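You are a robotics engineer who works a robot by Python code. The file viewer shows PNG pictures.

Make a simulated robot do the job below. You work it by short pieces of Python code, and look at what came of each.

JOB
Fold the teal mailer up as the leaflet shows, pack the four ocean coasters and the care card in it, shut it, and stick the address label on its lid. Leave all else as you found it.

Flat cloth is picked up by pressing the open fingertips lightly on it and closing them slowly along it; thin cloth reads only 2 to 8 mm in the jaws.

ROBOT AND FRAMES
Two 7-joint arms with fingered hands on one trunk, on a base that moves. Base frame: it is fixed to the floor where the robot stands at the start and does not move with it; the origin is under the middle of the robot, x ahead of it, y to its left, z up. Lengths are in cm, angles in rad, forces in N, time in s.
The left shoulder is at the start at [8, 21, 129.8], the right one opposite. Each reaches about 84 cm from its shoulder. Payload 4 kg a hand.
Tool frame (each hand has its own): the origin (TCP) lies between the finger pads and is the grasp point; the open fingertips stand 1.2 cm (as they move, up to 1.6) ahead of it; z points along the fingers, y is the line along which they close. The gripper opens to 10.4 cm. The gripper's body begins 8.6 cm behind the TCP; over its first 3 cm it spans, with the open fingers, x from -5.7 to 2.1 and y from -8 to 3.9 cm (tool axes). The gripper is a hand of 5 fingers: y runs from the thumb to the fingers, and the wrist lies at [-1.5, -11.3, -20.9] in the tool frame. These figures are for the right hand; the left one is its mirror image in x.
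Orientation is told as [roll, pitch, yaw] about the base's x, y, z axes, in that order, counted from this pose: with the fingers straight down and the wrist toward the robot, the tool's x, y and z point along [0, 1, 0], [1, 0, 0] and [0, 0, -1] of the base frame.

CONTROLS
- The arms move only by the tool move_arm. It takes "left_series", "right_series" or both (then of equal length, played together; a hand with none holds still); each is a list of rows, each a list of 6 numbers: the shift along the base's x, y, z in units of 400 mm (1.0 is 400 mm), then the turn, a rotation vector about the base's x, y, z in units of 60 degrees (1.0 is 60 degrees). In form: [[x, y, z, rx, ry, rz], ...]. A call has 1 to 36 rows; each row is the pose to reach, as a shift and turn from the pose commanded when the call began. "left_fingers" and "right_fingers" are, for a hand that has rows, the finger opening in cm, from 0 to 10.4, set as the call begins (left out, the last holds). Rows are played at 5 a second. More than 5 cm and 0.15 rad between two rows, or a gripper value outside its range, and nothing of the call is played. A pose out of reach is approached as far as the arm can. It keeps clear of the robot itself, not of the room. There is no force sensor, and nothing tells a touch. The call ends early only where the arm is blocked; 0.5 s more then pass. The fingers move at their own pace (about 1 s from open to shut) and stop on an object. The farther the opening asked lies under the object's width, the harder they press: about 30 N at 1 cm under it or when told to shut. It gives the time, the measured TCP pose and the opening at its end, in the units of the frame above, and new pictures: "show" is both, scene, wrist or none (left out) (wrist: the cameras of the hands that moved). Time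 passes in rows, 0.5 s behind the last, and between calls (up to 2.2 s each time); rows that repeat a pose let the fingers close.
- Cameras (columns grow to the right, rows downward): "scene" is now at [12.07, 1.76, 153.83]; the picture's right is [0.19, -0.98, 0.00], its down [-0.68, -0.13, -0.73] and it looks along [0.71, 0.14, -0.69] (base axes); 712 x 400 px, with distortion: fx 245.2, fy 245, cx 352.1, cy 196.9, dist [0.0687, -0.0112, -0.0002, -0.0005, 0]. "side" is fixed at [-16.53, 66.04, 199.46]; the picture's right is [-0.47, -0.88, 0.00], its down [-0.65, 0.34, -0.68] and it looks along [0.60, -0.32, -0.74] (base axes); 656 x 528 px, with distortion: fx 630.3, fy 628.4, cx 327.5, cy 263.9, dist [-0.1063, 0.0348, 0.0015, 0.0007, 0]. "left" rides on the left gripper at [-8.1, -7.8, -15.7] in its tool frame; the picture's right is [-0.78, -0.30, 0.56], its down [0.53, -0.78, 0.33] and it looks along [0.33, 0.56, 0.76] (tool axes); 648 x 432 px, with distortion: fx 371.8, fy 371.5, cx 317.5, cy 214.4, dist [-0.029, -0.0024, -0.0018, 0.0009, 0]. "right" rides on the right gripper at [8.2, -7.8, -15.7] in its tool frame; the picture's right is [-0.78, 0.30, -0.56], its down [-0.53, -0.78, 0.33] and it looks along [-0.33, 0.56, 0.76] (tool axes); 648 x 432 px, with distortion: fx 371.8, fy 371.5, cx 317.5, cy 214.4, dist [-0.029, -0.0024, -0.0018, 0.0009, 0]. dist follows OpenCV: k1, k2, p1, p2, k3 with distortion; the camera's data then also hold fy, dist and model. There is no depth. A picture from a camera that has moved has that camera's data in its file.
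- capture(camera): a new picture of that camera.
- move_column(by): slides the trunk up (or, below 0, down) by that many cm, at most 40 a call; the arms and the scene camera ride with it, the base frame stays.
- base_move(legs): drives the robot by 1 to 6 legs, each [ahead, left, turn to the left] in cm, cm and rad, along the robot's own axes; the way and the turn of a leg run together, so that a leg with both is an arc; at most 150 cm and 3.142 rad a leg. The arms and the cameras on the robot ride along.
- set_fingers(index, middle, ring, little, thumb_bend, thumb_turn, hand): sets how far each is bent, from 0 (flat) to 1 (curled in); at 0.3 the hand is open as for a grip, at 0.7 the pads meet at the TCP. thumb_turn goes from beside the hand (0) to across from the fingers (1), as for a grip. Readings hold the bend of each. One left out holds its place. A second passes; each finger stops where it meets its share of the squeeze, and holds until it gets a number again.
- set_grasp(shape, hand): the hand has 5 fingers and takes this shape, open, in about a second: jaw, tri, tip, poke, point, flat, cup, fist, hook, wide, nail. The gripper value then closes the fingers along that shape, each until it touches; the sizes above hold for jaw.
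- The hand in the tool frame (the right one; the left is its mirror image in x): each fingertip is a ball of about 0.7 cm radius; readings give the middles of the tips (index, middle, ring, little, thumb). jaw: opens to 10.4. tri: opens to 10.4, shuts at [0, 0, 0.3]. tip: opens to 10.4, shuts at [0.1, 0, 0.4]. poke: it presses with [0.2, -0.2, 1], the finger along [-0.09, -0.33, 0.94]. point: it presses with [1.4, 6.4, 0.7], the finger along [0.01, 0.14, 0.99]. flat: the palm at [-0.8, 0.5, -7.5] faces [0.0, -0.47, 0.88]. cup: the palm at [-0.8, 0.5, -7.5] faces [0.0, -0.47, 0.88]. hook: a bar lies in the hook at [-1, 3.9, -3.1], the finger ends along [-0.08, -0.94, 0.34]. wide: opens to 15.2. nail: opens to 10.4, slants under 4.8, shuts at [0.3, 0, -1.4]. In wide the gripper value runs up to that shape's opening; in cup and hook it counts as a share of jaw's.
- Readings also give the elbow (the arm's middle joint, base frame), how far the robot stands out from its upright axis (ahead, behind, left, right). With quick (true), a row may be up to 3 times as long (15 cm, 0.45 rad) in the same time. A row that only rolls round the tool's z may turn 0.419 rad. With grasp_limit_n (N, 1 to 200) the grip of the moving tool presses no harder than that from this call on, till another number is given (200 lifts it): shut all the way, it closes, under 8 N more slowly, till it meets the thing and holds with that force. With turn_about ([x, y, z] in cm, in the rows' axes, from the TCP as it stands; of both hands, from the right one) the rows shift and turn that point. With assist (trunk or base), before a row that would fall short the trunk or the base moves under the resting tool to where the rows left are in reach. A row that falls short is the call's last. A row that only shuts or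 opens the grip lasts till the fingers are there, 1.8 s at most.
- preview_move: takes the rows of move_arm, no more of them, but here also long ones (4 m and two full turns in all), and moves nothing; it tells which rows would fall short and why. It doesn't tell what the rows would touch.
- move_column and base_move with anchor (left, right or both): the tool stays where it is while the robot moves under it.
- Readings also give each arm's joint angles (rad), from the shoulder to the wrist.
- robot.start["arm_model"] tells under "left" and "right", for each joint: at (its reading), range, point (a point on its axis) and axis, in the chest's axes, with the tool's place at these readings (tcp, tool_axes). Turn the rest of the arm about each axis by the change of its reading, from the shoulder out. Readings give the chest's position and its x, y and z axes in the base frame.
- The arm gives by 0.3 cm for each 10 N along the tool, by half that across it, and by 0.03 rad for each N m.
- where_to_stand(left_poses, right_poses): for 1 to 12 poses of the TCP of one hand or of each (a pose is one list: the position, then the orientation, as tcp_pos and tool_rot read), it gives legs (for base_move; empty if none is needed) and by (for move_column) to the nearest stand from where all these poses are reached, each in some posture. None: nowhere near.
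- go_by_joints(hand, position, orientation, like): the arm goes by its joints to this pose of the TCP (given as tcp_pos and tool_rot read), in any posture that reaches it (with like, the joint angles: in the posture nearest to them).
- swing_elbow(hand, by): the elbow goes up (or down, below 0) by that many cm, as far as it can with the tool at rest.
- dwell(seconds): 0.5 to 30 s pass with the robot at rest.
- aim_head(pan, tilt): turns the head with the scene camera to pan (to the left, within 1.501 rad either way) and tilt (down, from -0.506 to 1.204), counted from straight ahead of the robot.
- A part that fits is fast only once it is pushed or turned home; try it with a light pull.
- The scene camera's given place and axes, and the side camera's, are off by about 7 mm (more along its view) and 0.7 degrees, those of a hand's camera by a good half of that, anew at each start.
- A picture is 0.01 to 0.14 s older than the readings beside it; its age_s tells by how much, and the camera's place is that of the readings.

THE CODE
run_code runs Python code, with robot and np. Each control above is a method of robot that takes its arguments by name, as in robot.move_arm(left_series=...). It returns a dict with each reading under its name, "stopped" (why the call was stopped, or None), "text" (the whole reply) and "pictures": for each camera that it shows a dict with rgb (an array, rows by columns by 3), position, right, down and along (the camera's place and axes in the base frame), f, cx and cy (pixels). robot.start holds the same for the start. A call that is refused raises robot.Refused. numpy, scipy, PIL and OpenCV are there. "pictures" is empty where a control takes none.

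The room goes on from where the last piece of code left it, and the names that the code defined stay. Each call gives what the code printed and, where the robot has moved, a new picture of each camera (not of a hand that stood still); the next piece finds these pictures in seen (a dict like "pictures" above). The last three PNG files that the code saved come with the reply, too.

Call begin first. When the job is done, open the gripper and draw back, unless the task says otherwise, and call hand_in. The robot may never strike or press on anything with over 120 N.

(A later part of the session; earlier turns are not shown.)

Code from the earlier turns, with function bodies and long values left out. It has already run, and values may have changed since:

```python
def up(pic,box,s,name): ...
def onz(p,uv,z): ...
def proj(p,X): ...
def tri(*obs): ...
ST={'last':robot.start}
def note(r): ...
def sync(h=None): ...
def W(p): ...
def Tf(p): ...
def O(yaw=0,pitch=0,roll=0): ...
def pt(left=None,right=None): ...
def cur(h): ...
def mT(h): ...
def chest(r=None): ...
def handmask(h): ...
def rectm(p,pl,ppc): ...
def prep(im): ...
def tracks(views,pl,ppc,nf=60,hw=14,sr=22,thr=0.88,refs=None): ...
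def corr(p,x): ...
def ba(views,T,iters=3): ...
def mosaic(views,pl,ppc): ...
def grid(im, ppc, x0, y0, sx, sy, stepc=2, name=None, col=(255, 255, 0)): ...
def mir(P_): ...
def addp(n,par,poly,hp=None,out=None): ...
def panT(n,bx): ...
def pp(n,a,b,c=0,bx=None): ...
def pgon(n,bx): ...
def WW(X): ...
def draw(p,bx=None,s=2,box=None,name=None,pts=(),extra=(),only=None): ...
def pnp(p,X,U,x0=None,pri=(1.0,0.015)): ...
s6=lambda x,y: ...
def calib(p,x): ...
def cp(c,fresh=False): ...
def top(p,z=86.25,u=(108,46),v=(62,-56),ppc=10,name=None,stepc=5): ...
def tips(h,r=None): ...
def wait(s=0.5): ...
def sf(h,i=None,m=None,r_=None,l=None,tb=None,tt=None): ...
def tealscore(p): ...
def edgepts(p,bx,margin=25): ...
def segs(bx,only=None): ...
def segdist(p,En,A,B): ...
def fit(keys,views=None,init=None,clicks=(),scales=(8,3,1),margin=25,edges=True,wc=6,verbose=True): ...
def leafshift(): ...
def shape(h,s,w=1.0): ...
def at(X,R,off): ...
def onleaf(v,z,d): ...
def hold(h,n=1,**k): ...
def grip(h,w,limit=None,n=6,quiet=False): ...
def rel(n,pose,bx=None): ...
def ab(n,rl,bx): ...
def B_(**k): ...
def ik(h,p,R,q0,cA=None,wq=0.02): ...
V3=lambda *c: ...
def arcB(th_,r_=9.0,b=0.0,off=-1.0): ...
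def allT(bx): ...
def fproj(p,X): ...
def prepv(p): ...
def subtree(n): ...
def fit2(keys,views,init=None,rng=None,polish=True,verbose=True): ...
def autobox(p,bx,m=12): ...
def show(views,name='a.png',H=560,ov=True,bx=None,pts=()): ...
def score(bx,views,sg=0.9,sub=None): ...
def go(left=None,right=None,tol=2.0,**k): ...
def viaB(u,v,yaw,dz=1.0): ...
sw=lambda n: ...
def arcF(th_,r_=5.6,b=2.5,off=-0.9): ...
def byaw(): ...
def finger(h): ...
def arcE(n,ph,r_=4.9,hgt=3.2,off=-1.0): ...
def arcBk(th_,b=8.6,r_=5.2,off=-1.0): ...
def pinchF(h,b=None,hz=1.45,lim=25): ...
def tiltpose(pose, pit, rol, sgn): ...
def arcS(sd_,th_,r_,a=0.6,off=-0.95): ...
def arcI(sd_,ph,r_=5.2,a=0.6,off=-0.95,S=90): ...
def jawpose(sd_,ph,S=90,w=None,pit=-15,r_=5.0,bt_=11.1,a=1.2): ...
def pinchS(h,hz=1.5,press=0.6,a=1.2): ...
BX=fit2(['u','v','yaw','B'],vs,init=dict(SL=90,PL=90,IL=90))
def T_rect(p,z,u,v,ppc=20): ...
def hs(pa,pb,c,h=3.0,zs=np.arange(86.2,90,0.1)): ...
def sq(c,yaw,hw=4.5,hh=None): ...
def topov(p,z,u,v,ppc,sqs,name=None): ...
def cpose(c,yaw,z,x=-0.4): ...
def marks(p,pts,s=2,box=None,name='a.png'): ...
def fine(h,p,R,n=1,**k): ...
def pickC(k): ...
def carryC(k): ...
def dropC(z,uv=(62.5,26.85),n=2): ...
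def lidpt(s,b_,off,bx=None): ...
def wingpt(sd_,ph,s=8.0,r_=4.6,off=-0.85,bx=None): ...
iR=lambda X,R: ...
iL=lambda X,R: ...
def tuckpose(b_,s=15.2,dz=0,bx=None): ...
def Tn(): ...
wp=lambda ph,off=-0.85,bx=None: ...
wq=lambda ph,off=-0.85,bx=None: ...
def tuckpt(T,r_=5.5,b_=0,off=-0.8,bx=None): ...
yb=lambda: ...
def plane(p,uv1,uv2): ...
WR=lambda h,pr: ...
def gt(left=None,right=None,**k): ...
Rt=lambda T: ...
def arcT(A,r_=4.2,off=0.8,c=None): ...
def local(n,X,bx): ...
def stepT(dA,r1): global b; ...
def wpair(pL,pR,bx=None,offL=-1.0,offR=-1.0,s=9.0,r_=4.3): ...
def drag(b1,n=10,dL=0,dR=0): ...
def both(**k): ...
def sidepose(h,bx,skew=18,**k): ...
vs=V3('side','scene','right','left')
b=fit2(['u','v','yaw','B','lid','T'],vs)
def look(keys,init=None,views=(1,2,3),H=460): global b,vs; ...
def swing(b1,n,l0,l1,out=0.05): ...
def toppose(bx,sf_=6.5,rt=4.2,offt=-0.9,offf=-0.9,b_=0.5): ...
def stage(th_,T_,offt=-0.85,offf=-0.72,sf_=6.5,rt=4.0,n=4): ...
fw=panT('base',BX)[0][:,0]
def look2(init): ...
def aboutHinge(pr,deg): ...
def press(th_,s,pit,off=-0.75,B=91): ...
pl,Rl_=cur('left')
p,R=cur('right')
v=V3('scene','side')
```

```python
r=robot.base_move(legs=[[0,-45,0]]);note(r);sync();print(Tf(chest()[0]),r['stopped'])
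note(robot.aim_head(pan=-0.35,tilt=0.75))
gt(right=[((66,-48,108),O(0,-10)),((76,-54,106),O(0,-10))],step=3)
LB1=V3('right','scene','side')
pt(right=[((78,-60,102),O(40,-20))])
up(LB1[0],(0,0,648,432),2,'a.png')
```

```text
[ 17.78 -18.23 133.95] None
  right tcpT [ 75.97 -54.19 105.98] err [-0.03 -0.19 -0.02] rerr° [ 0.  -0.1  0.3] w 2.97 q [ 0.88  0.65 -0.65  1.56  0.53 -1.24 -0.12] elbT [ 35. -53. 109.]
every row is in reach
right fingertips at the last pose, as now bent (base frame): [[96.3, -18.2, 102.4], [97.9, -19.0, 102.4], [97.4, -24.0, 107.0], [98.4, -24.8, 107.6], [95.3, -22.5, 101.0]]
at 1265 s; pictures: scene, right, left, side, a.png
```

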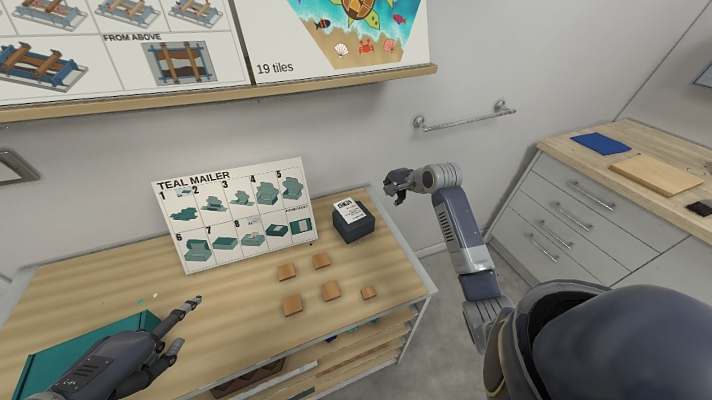

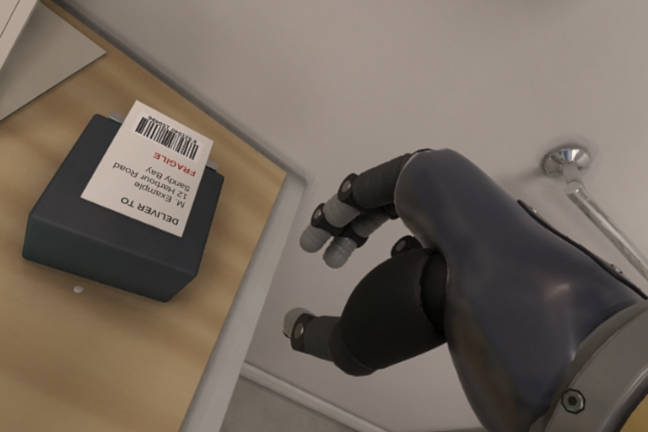

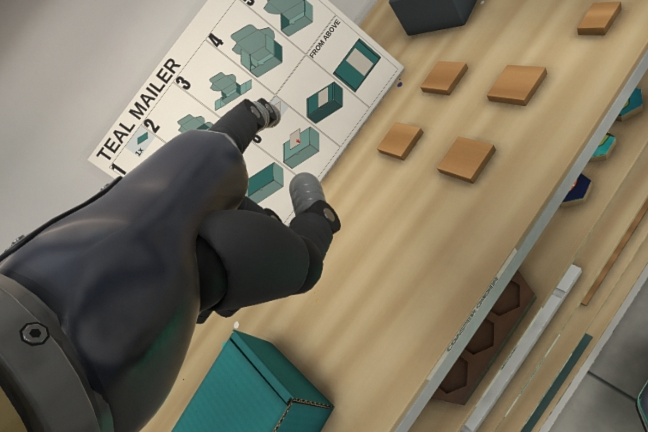

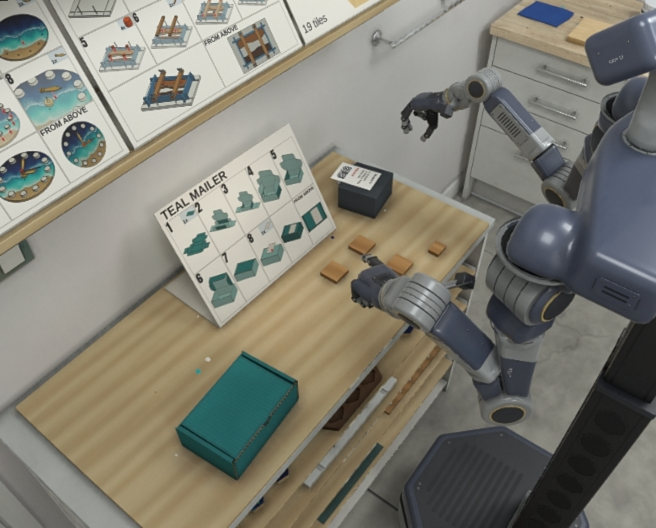

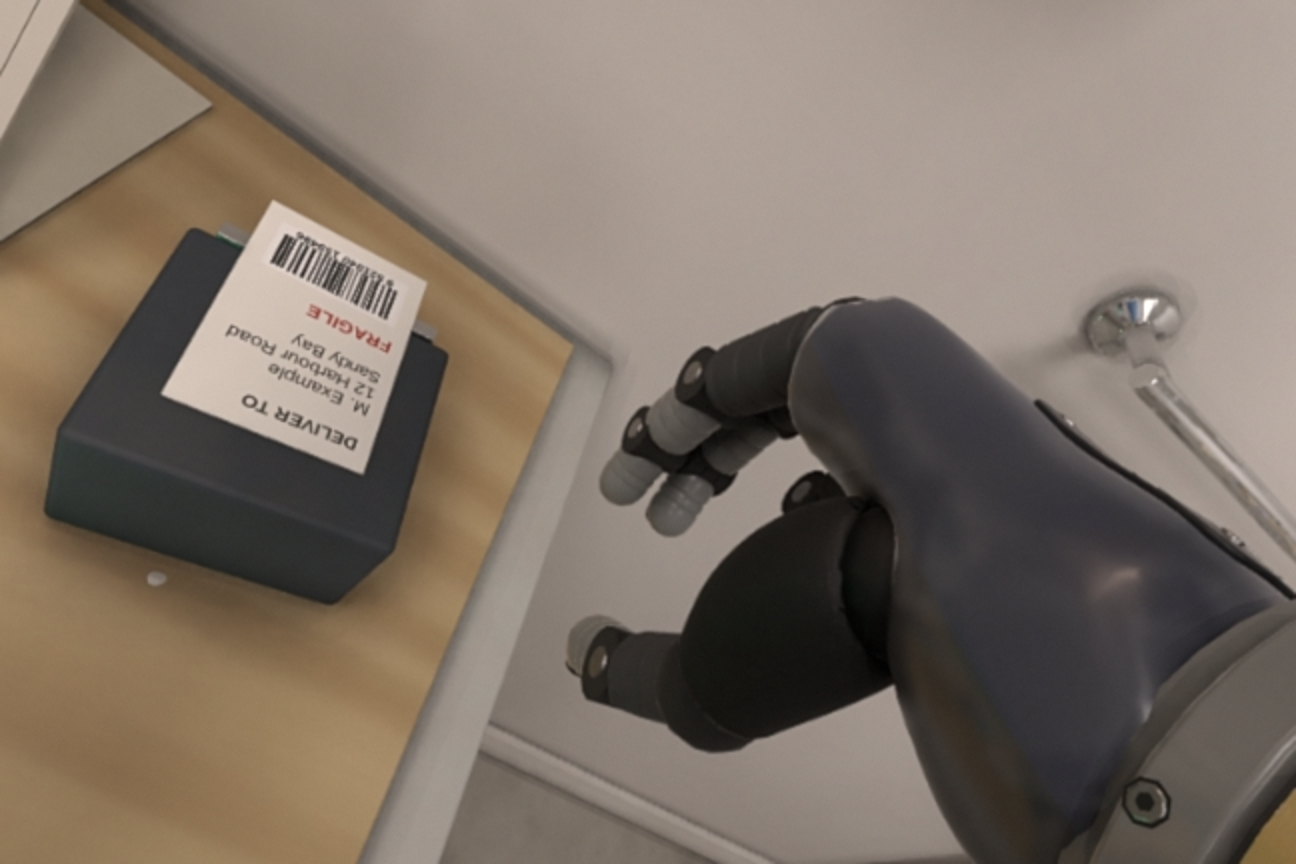

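```python
import inspect
print(cur('right'), cur('left'))
print(chest())
from PIL import Image
for n,p in zip(['r','sc','sd'],LB1):
    im=Image.fromarray(p['rgb']); im=im.resize((im.width*2,im.height*2),Image.LANCZOS); im.save(f'lb1_{n}.png')
```

```text
(array([ 76., -54., 106.]), array([[-0.  ,  0.98,  0.17],
       [ 1.  ,  0.  , -0.  ],
       [ 0.  ,  0.17, -0.98]])) (array([ 49.94,   2.78, 109.9 ]), array([[ 0.5 ,  0.85,  0.15],
       [ 0.86, -0.49, -0.09],
       [-0.  ,  0.17, -0.98]]))
(array([ 23.84,  -8.85, 133.97]), array([[ 0.9 , -0.43,  0.  ],
       [ 0.43,  0.9 ,  0.  ],
       [-0.  ,  0.  ,  1.  ]]))
at 1265 s; pictures: lb1_r.png, lb1_sc.png, lb1_sd.png
```

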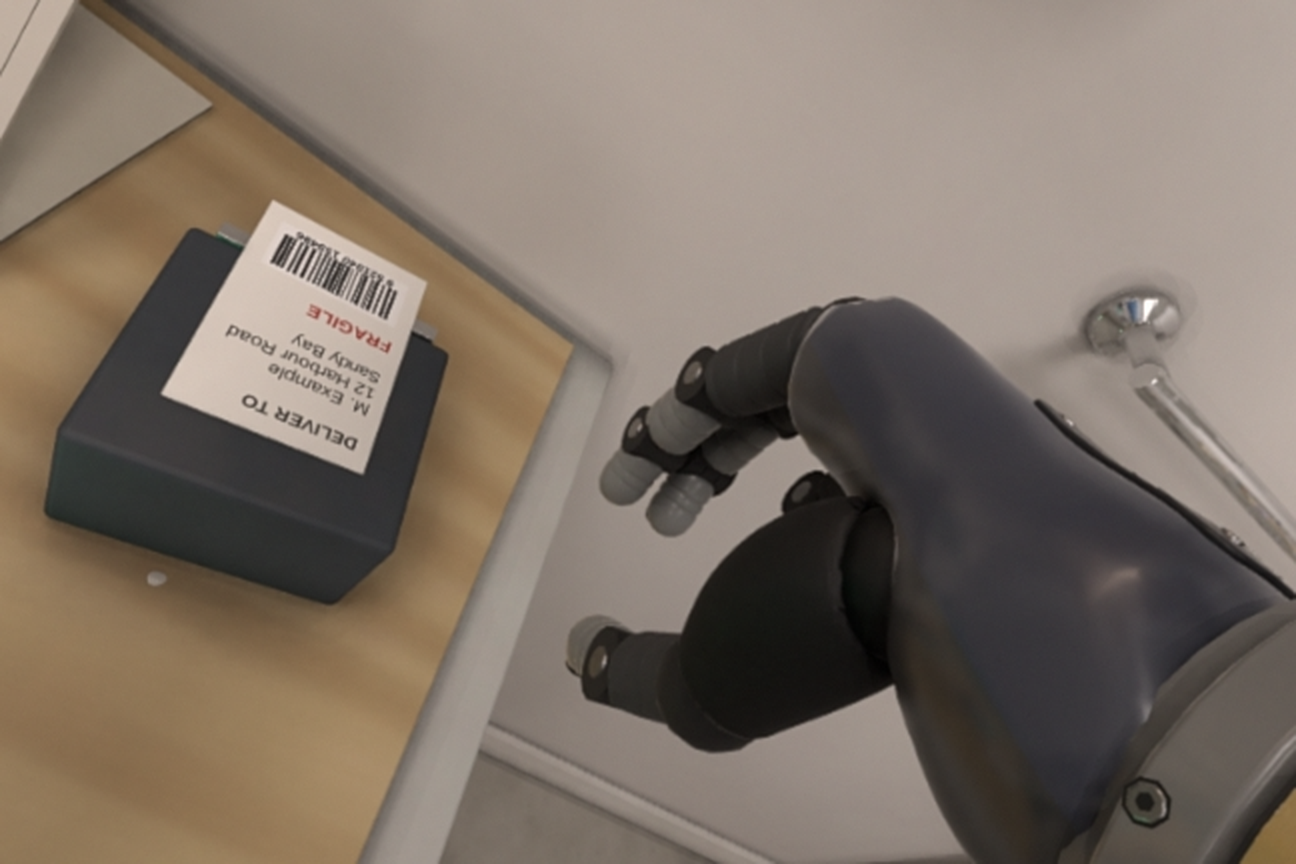

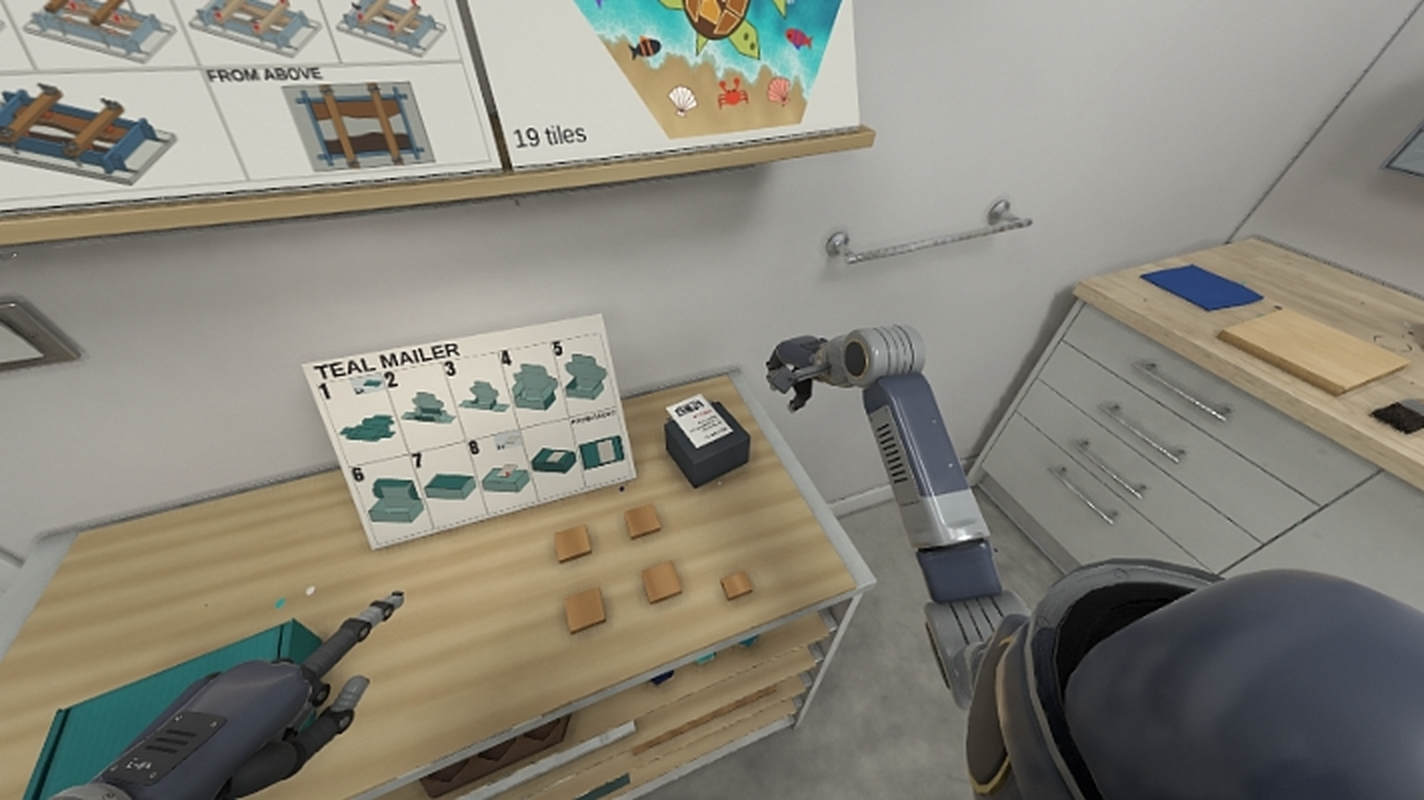

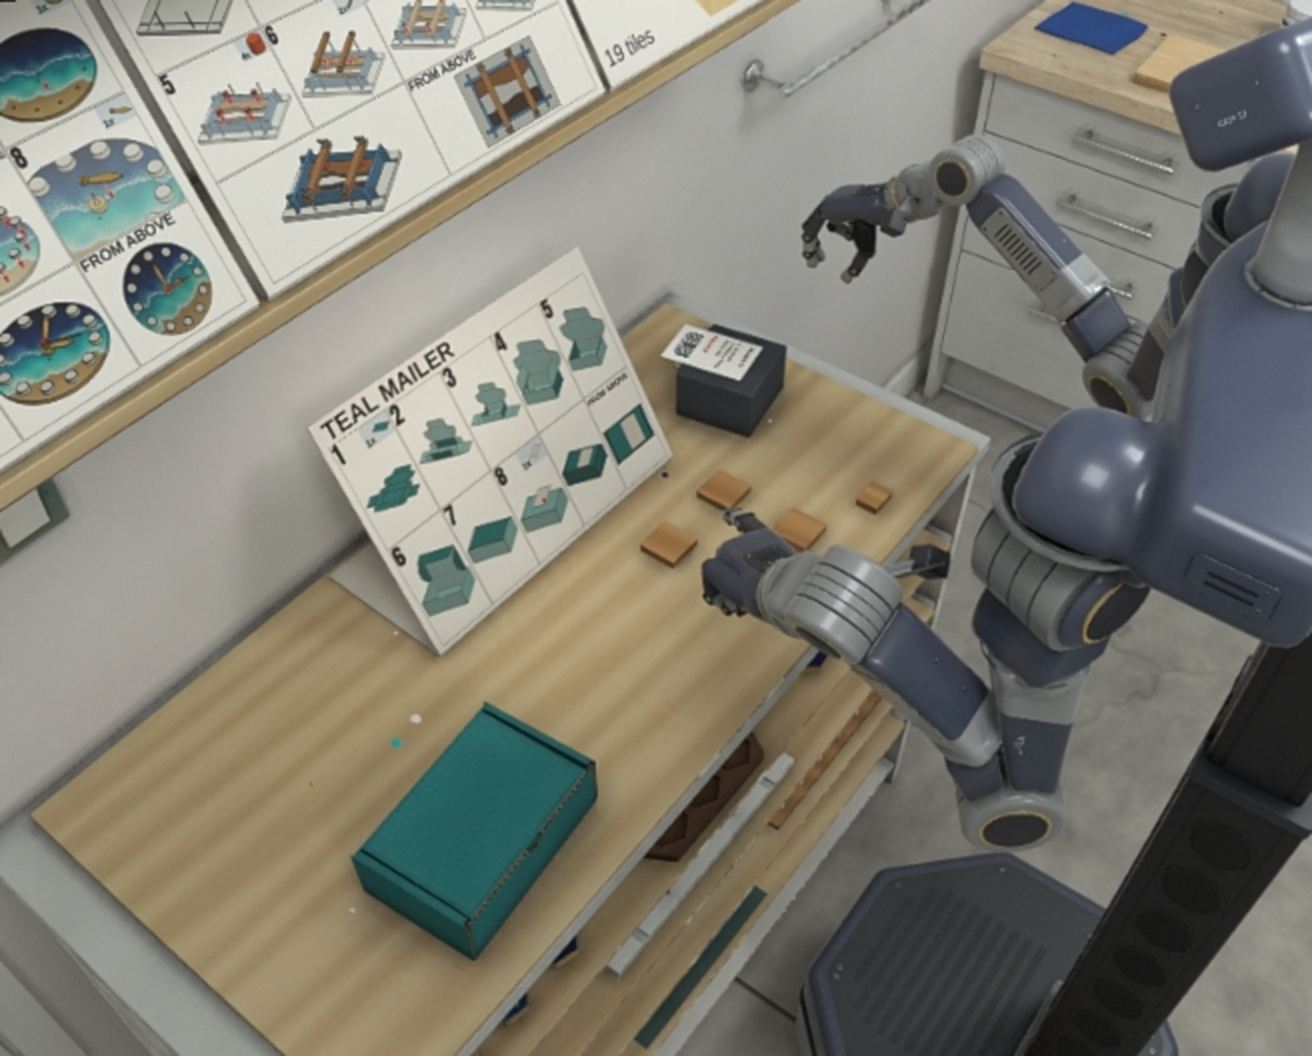

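```python
am=robot.start['arm_model']['right']
print(type(am)); 
print(am if not isinstance(am,dict) else {k:(v if k!='joints' else [(j['range']) for j in v]) for k,v in am.items()})
r=ST['last'];print({k:v for k,v in r.items() if k not in('pictures','text')})
sc=LB1[1]
for nm,uv,z in [('cab bottom L',(485,237),0),('cab bottom 2',(520,270),0),('cab top L',(538,145),90),('cab top R',(711,233),90)]:
    print(nm,Tf(onz(sc,uv,z)).round(1))
for nm,a,b in [('cab top L',(538,143),(491,26)),('towel L',(418.5,122),(377,38)),('table near R',(437,290),(494,219.5)),('table far R',(369,184),(334,146))]:
    X,e=tri((sc,a),(LB1[2],b));print(nm,Tf(X).round(1),e)
CAMO={'right':np.array([8.2,-7.8,-15.7]),'left':np.array([-8.1,-7.8,-15.7])}
R=O(15,-25);p=np.array([70,-26,112.])-R@CAMO['right'];print(p,WR('right',(p,R)))
pt(right=[(p,R)])
```

```text
<class 'dict'>
{'at': [-0.41975, 0.87301, 0.32411, 1.60727, -0.32742, -1.77186, -0.05498], 'range': [[-1.8675, 1.8675], [-1.15192, 2.16421], [-2.56563, 2.56563], [0.03491, 2.56563], [-2.86234, 2.86234], [-2.00713, 2.00713], [-3.00197, 3.00197]], 'point': [[7.67, -21.09, 7.01], [7.69, -21.09, 0.01], [14.0, -18.27, -5.75], [27.36, -11.62, -20.66], [32.23, -12.76, -12.23], [45.66, -13.88, 3.09], [49.89, -13.87, -2.49]], 'axis': [[0.0024, 0.0007, -1.0], [0.4075, -0.9132, 0.0004], [0.7012, 0.3127, -0.6407], [0.2, -0.9489, -0.2442], [0.6583, -0.0544, 0.7508], [-0.044, -0.9985, -0.0338], [0.6049, 0.0003, -0.7963]], 'slides': [False, False, False, False, False, False, False], 'tcp': [57.08, -12.37, -17.79], 'tool_axes': [[0.0002, 1.0, 0.0005], [1.0, -0.0002, 0.0038], [0.0038, 0.0005, -1.0]]}
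{'stopped': None, 'time_s': 1264.8, 'left_tcp_pos': [44.06, 23.99, 109.99], 'left_tool_rot': [-0.002, -0.172, -0.081], 'left_gripper_width': 5.02, 'left_shape': 'fingers', 'left_bend': [0.01, 1.0, 1.0, 1.0, 0.99, 0.87], 'left_fingertips': [[-1.09, 9.62, -2.44], [1.03, -0.68, -5.71], [2.49, -1.02, -6.18], [3.73, -1.01, -6.72], [-1.86, 3.11, -2.68]], 'left_joint angles': [1.189, -0.003, -0.564, 2.473, 0.794, -1.929, -0.649], 'left_elbow': [21.1, 11.56, 103.98], 'right_tcp_pos': [91.9, -16.2, 105.98], 'right_tool_rot': [0.0, -0.176, 0.45], 'right_gripper_width': 2.97, 'right_shape': 'tri', 'right_bend': [0.58, 0.58, 0.95, 0.96, 0.59, 1.0], 'right_fingertips': [[0.91, 2.18, 0.37], [-0.89, 2.21, 0.37], [-2.47, -0.65, -5.53], [-3.71, -0.75, -6.28], [-0.01, -2.28, 0.28]], 'right_joint angles': [0.883, 0.649, -0.653, 1.557, 0.529, -1.241, -0.122], 'right_elbow': [54.52, -32.58, 109.2], "right joints allow a turn about the tool's z of": [3.142, -2.443], 'trunk travel left (down, up)': [-71.4, 12.6], 'robot x, y, heading': [23.78, -9.03, 0.443], 'stands out': [63.8, 27.0, 35.0, 41.9], 'chest position': [23.84, -8.85, 133.97], 'chest axes': [[0.9028, 0.4301, -0.0019], [-0.4301, 0.9028, 0.0006], [0.002, 0.0003, 1.0]], 'head pan, tilt': [-0.353, 0.75]}
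cab bottom L [ 103.  -164.2    0. ]
cab bottom 2 [  72.1 -165.9    0. ]
cab top L [  97.9 -149.8   90. ]
cab top R [  37.3 -153.7   90. ]
cab top L [ 100.8 -154.    89.1] [0.47, 0.47]
towel L [106.2 -81.  111.9] [0.0, 0.0]
table near R [ 52.6 -60.1  84.3] [0.03, 0.03]
table far R [106.8 -60.9  84.2] [0.04, 0.04]
[ 85.36 -30.37 101.07] [ 67.32 -36.76 115.23]
every row is in reach
right fingertips at the last pose, as now bent (base frame): [[91.1, 11.4, 101.7], [92.3, 10.0, 101.7], [89.5, 5.5, 105.8], [89.9, 4.3, 106.4], [88.6, 8.0, 99.9]]
at 1265 s; pictures: scene, side
```

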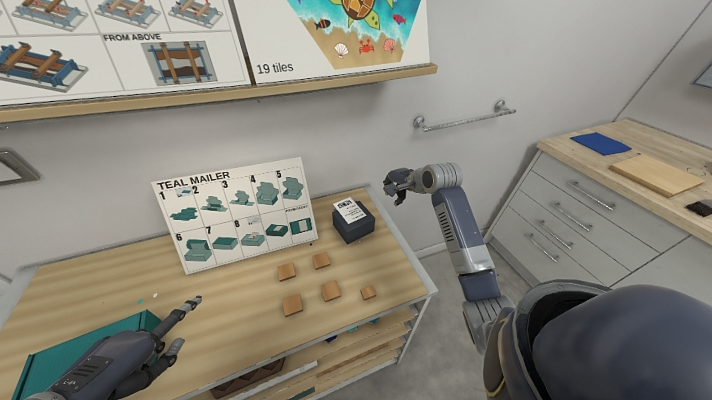

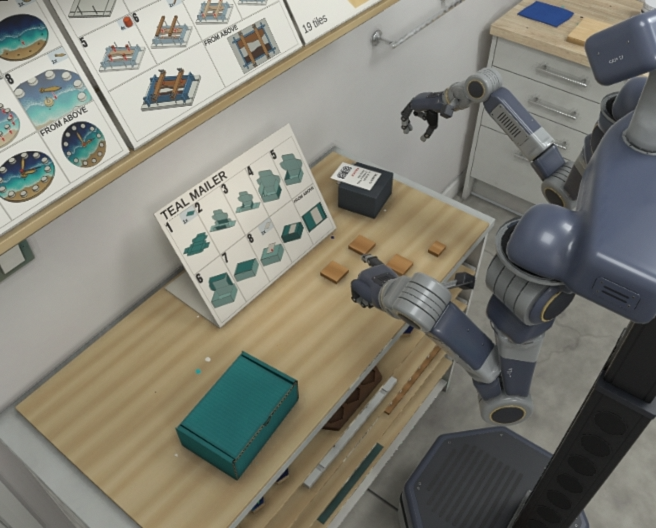

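```python
R=O(15,-25);p=np.array([66,-26,112.])-R@CAMO['right']
gt(right=[([74,-45,106],O(5,-15)),(p,R)])
LF2=cp('right',True)
up(LF2,(0,0,648,432),2,'lf2.png')
```

```text
right tcpT [ 81.44 -30.28 101.33] err [0.08 0.09 0.26] rerr° [ 0.2  0.  -0.1] w 2.97 q [ 0.51  0.49 -0.83  1.47  0.26 -0.72  0.12] elbT [ 36. -47. 107.]
at 1267 s; pictures: scene, right, side, lf2.png
```

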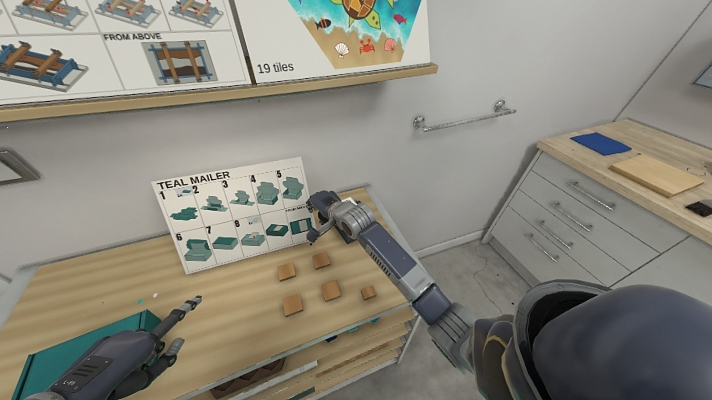

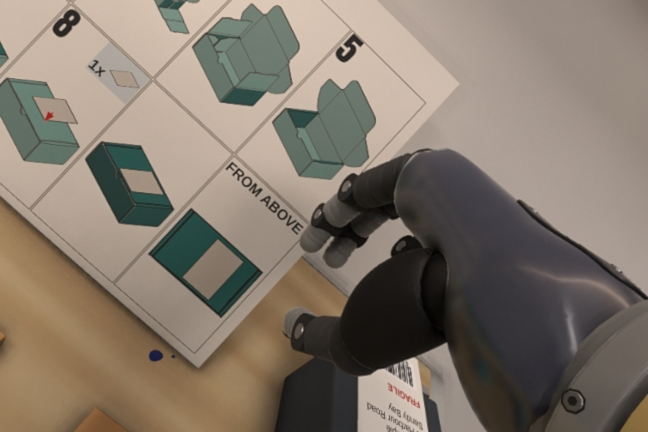

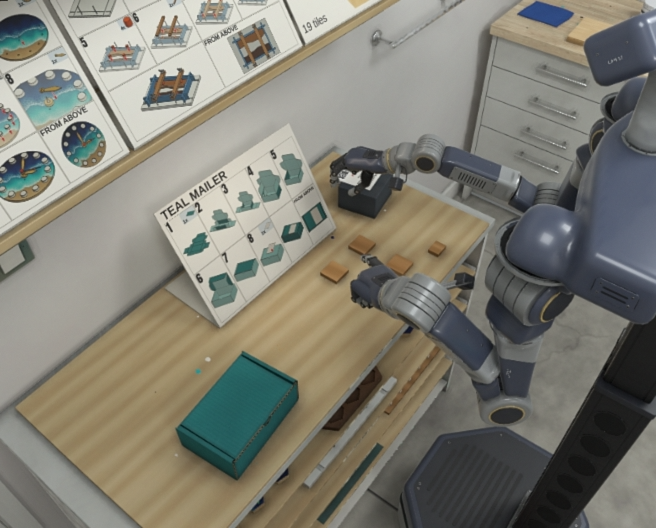

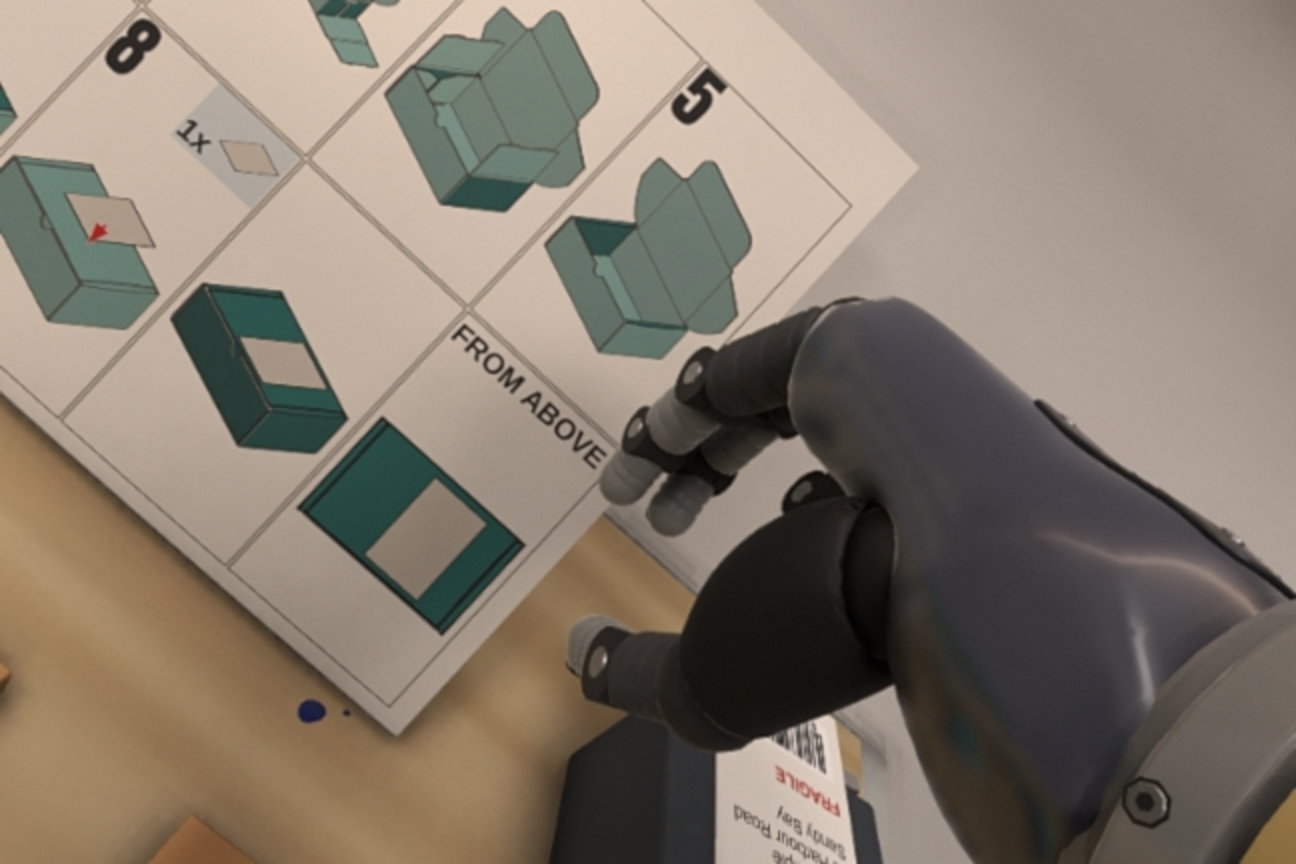

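```python
import cv2
H=cv2.getPerspectiveTransform(np.float32([[384,417],[525,545],[441,635],[298,508]]),np.float32([[-10.25,6.8],[10.25,6.8],[10.25,-6.8],[-10.25,-6.8]]))
q=cv2.perspectiveTransform(np.float32([[[437,476],[487,523],[417,600],[365,554]]]),H)[0];print(q.round(2),q.mean(0))
gt(right=[([74,-45,106],O(5,-15))])
# low view from right-front
for R,c in [(O(35,-35),[70,-58,108]),(O(45,-35),[72,-62,106])]:
    p=np.array(c,float)-R@CAMO['right'];print(p,WR('right',(p,R)));pt(right=[(p,R)])
```

```text
[[-1.82  5.91]
 [ 5.58  5.78]
 [ 5.75 -5.68]
 [-1.72 -5.7 ]] [1.95 0.08]
  right tcpT [ 74.07 -44.81 106.01] err [0.07 0.19 0.01] rerr° [ 0.2 -0.2  0.2] w 2.97 q [ 0.84  0.47 -0.74  1.78  0.41 -1.19 -0.05] elbT [ 33. -49. 107.]
[ 87.31 -55.89  99.61] [ 70.77 -69.3  110.25]
every row is in reach
right fingertips at the last pose, as now bent (base frame): [[103.0, -10.7, 100.6], [104.6, -11.6, 100.6], [103.2, -17.4, 103.8], [104.0, -18.4, 104.3], [102.0, -14.4, 98.1]]
[ 88.68 -56.91  97.61] [ 74.72 -73.   108.25]
right hand would fall short: row 1 (row 1: joint 4 at its end (1 is at the shoulder); short by 3.0 cm and 0.105 rad; the last pose is in reach with the trunk moved by -20.0 cm; with assist the robot looks for a place from which the rows are in reach)
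right fingertips at the last pose, as now bent (base frame): [[104.3, -11.0, 98.6], [106.0, -11.6, 98.6], [105.6, -17.6, 101.8], [106.6, -18.4, 102.3], [103.9, -14.8, 96.1]]
at 1269 s; pictures: scene, right, side
```

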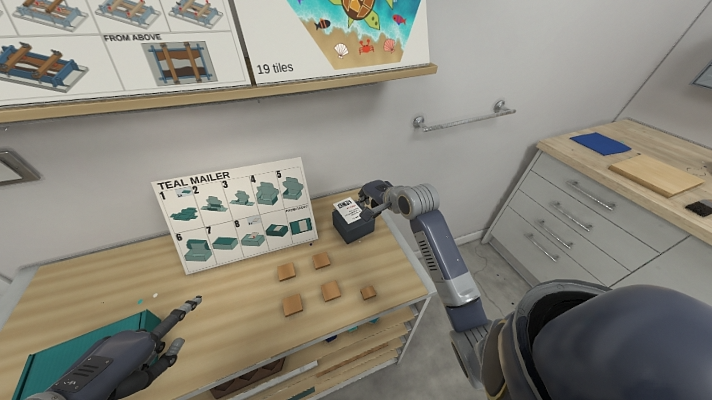

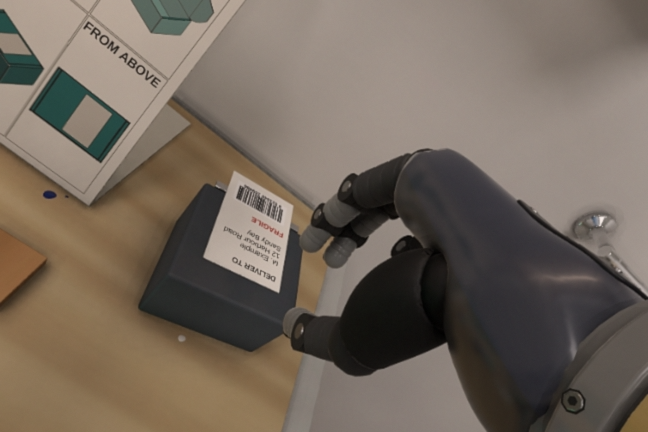

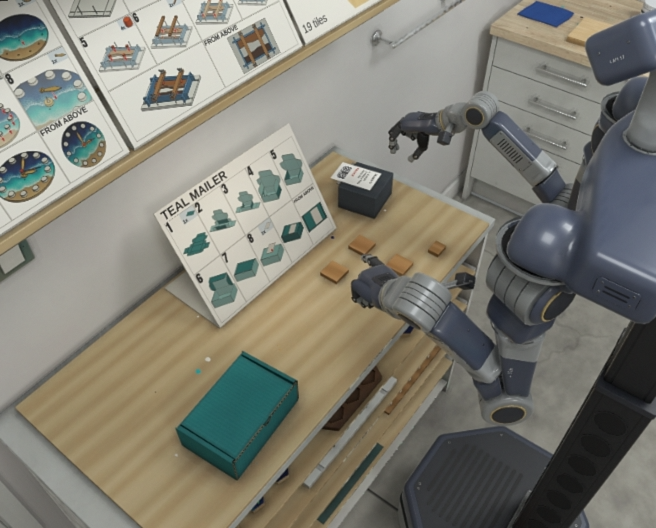

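```python
gt(right=[([52,-42,112],O(10,-15))])
r=robot.aim_head(pan=-1.35,tilt=0.95);note(r);A1=r['pictures']['scene'];up(A1,(0,0,712,400),2,'a1.png')
print(r['stands out'])
r=robot.aim_head(pan=-0.8,tilt=1.15);note(r);A2=r['pictures']['scene'];up(A2,(0,0,712,400),2,'a2.png')
for P in [(18,-60),(18,-98),(-12,-98),(18,-130),(45,-98),(75,-98),(45,-130)]:
    print(P,proj(A1,W([P[0],P[1],0])).round()*2,proj(A2,W([P[0],P[1],0])).round()*2)
```

```text
right tcpT [ 53.35 -42.15 111.66] err [ 1.35 -0.15 -0.34] rerr° [ 0.   0.2 -0.5] w 2.97 q [ 1.15 -0.04 -0.59  2.52  0.54 -1.71 -0.43] elbT [ 23. -37. 104.]
[41.1, 27.0, 35.1, 33.0]
(18, -60) [[744. 614.]] [[806. 536.]]
(18, -98) [[764. 496.]] [[880. 450.]]
(-12, -98) [[854. 516.]] [[962. 516.]]
(18, -130) [[776. 418.]] [[936. 386.]]
(45, -98) [[686. 480.]] [[814. 398.]]
(75, -98) [[604. 464.]] [[750. 346.]]
(45, -130) [[706. 406.]] [[870. 340.]]
at 1274 s; pictures: scene, right, side, a1.png, a2.png
```

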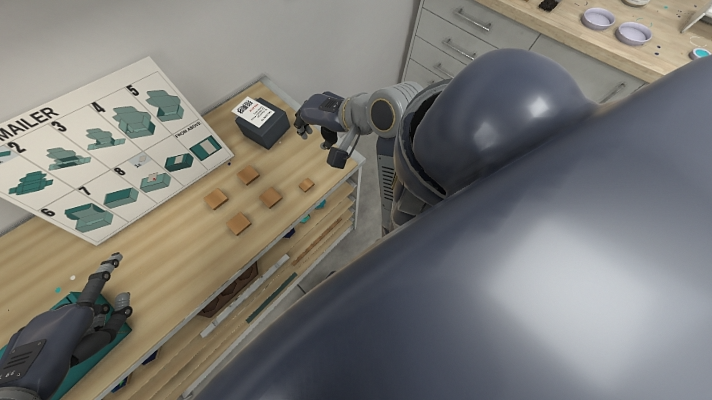

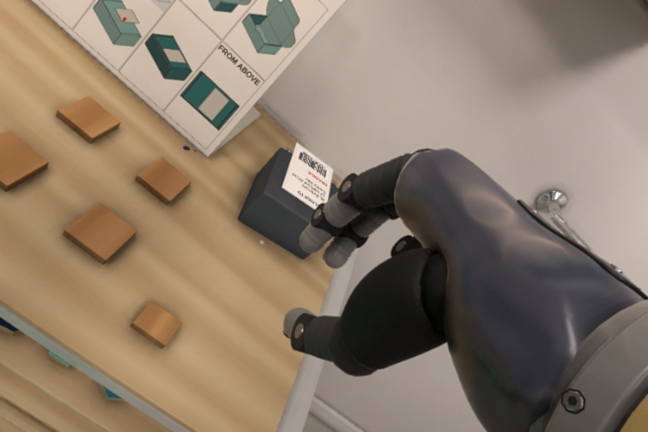

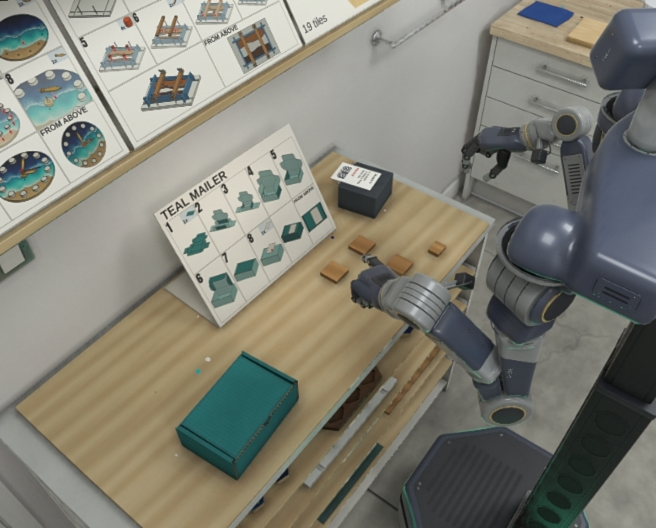

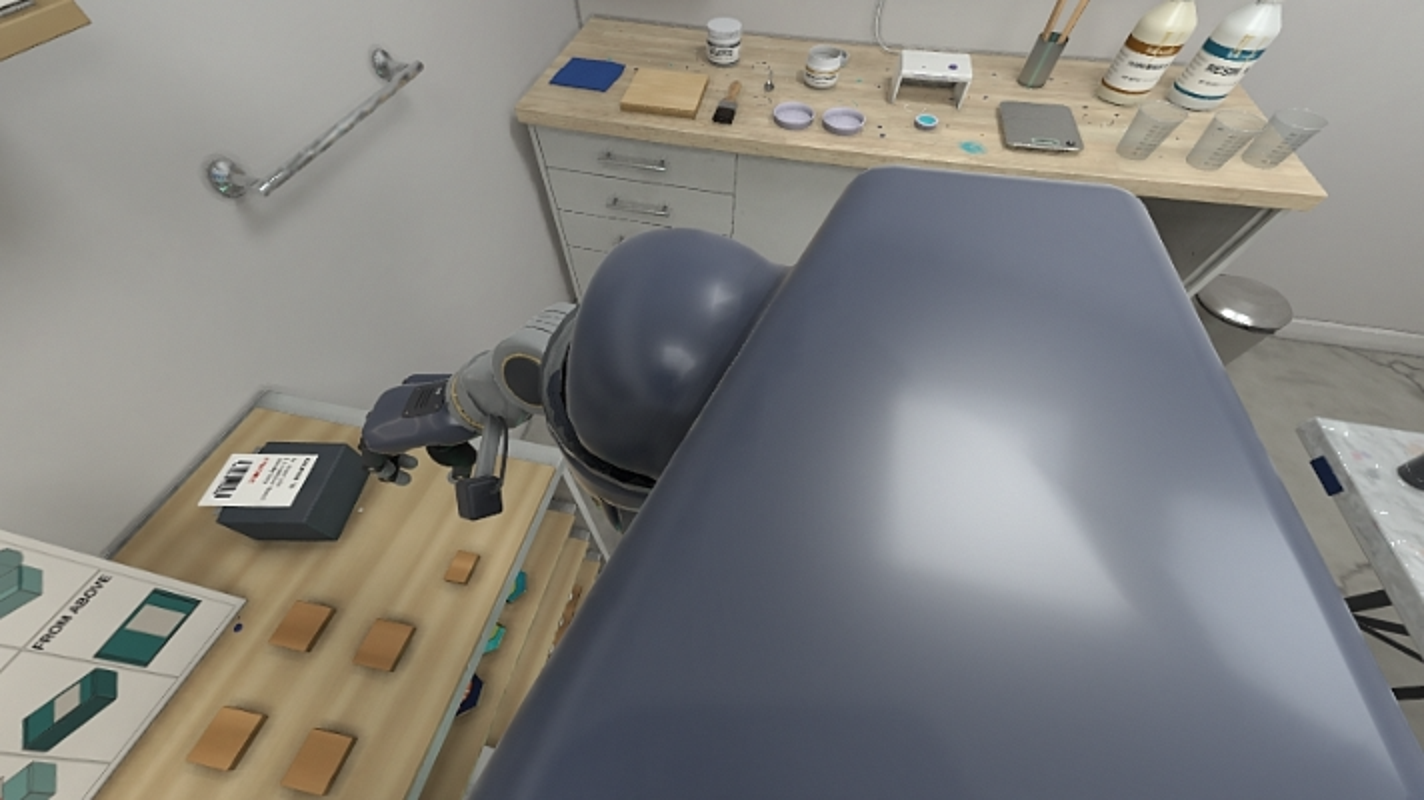

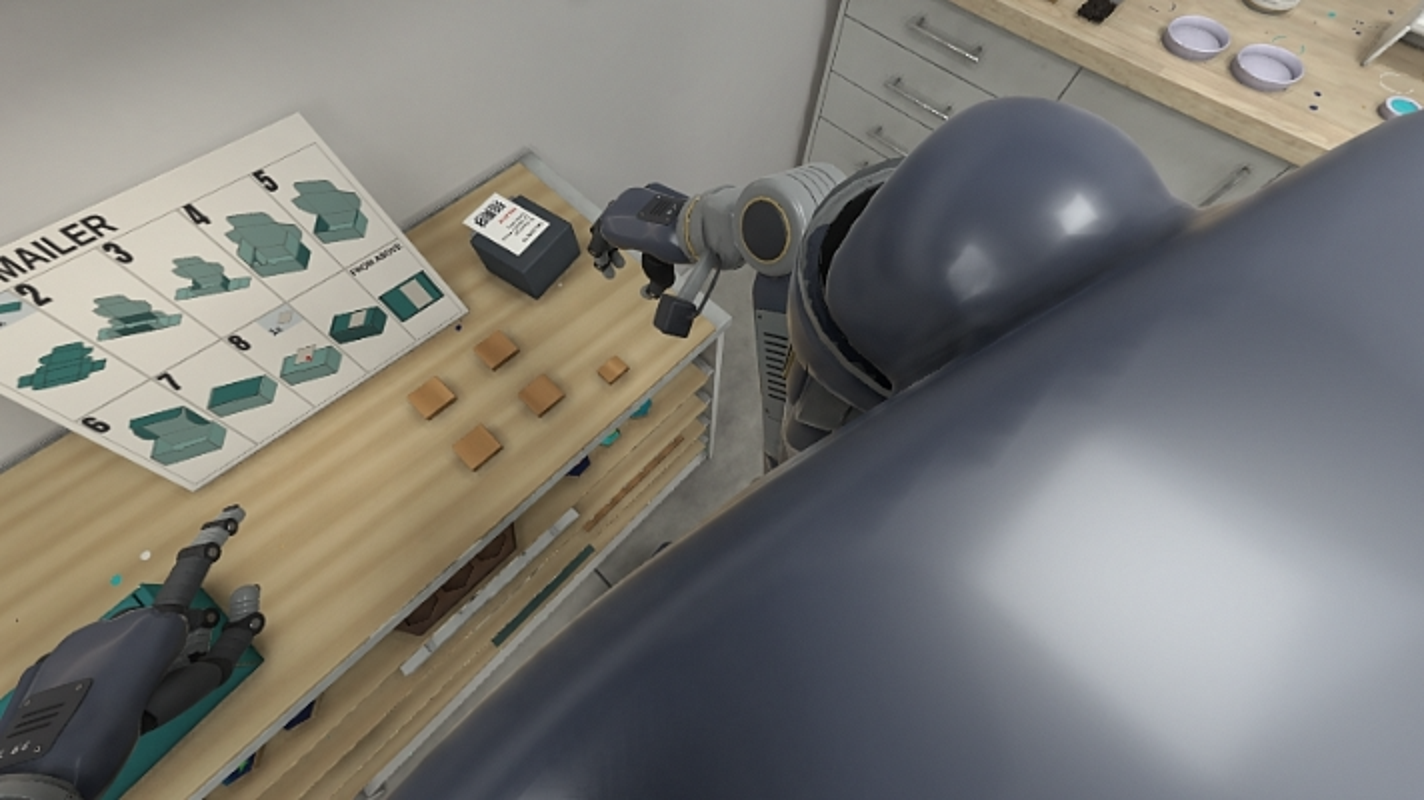

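```python
for z in (75,85,92): print('other table corner',Tf(onz(A1,(657,210),z)).round(0),Tf(onz(A1,(712,325),z)).round(0))
gt(right=[([56,-48,114],O(-20,-15)),([42,-78,116],O(-55,-10))])
F1=cp('right',True);up(F1,(0,0,648,432),2,'f1.png')
for P in [(18,-60),(18,-98),(-12,-98),(-12,-60),(18,-130),(45,-98),(75,-98),(45,-130)]:
    print(P,proj(F1,W([P[0],P[1],0])).round()*2)
```

```text
other table corner [ -76. -102.   75.] [-72. -62.  75.]
other table corner [-64. -93.  85.] [-61. -58.  85.]
other table corner [-55. -86.  92.] [-53. -55.  92.]
  right tcpT [ 43.26 -78.3  115.63] err [ 1.26 -0.3  -0.37] rerr° [ 0.  -0.1 -0.2] w 2.97 q [ 1.52  0.59 -0.28  2.01  0.35 -1.75 -0.04] elbT [ 26. -55. 108.]
(18, -60) [[  48. 1150.]]
(18, -98) [[336. 914.]]
(-12, -98) [[ 440. 1098.]]
(-12, -60) [[ 182. 1382.]]
(18, -130) [[496. 782.]]
(45, -98) [[250. 754.]]
(75, -98) [[158. 582.]]
(45, -130) [[420. 650.]]
at 1278 s; pictures: scene, right, side, f1.png
```

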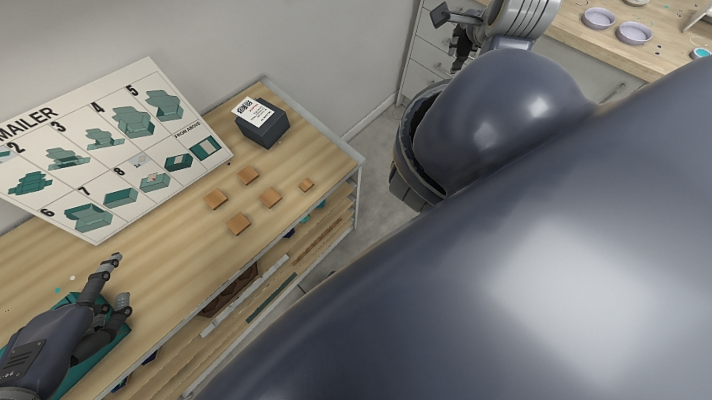

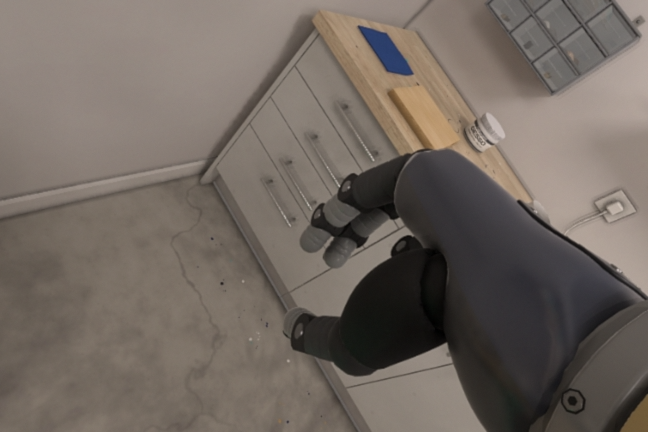

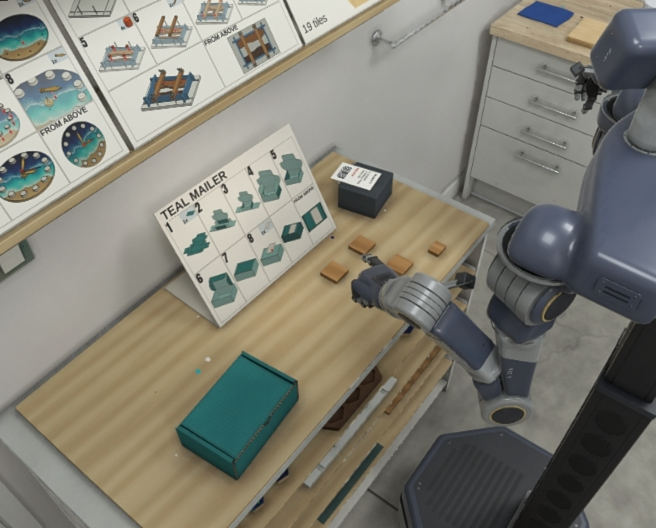

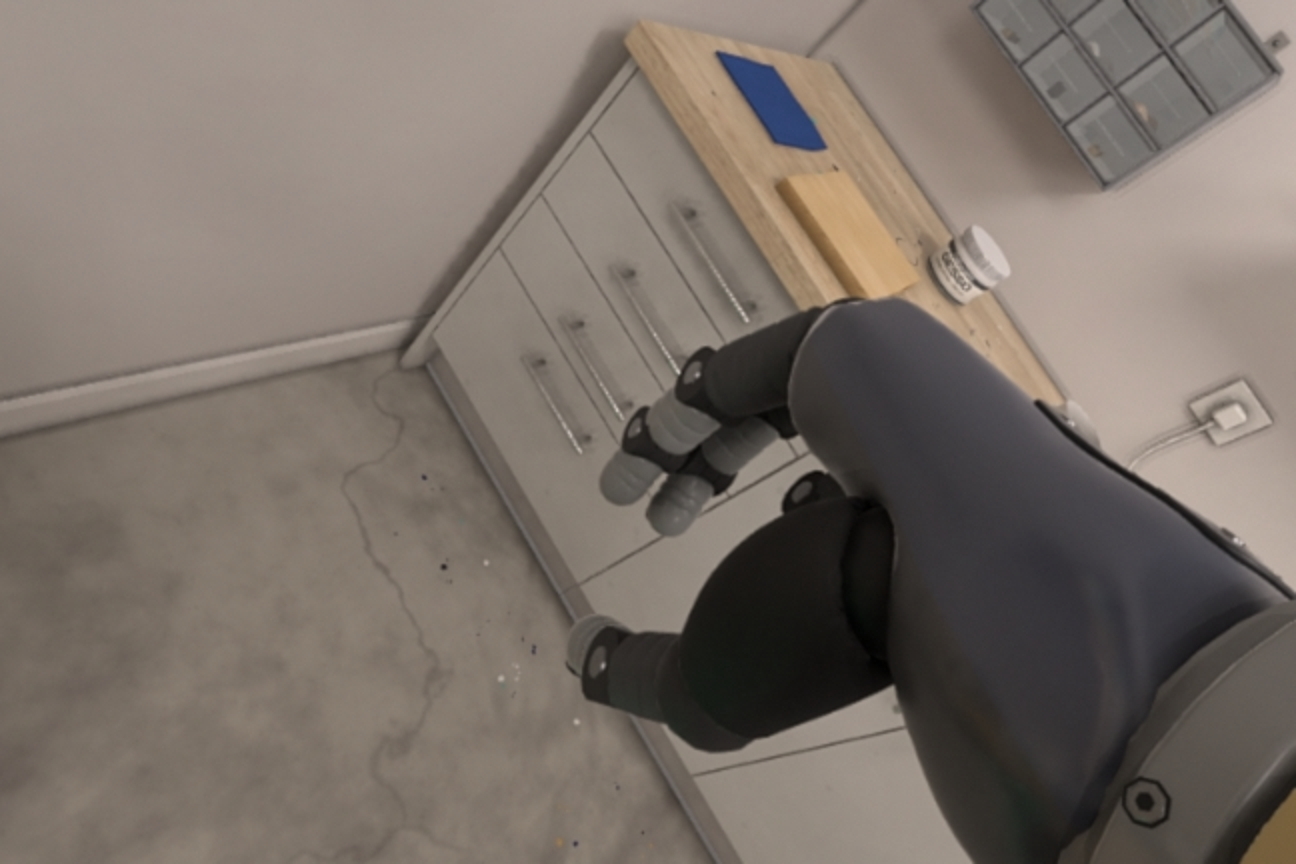

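```python
try:
    gt(right=[([26,-84,108],O(-75,12))])
except Exception as e: print(e)
F2=cp('right',True);up(F2,(0,0,648,432),2,'f2.png')
for P in [(18,-60),(18,-98),(-12,-98),(-12,-60),(18,-130),(45,-98),(75,-98),(45,-130)]:
    print(P,proj(F2,W([P[0],P[1],0])).round()*2)
gt(right=[([42,-78,116],O(-55,-10)),([57,-48,116],O(-10,-20)),([58,-40,116],O(10,-25))])
r=robot.aim_head(pan=0,tilt=0.9);note(r)
```

```text
right tcpT [ 27.42 -84.28 107.76] err [ 1.42 -0.28 -0.24] rerr° [ 0.1 -0.1 -0.1] w 2.97 q [ 1.61  0.68 -0.    1.6   0.13 -1.87 -0.23] elbT [ 25. -57. 110.]
(18, -60) [[212. 730.]]
(18, -98) [[404. 536.]]
(-12, -98) [[528. 658.]]
(-12, -60) [[364. 856.]]
(18, -130) [[534. 408.]]
(45, -98) [[282. 414.]]
(75, -98) [[132. 266.]]
(45, -130) [[428. 294.]]
  right tcpT [ 59.42 -40.22 115.75] err [ 1.42 -0.22 -0.25] rerr° [-0.1 -0.2 -0.1] w 2.97 q [ 0.81  0.11 -0.48  2.45  0.47 -1.5  -0.24] elbT [ 26. -41. 104.]
at 1287 s; pictures: scene, right, side, f2.png
```

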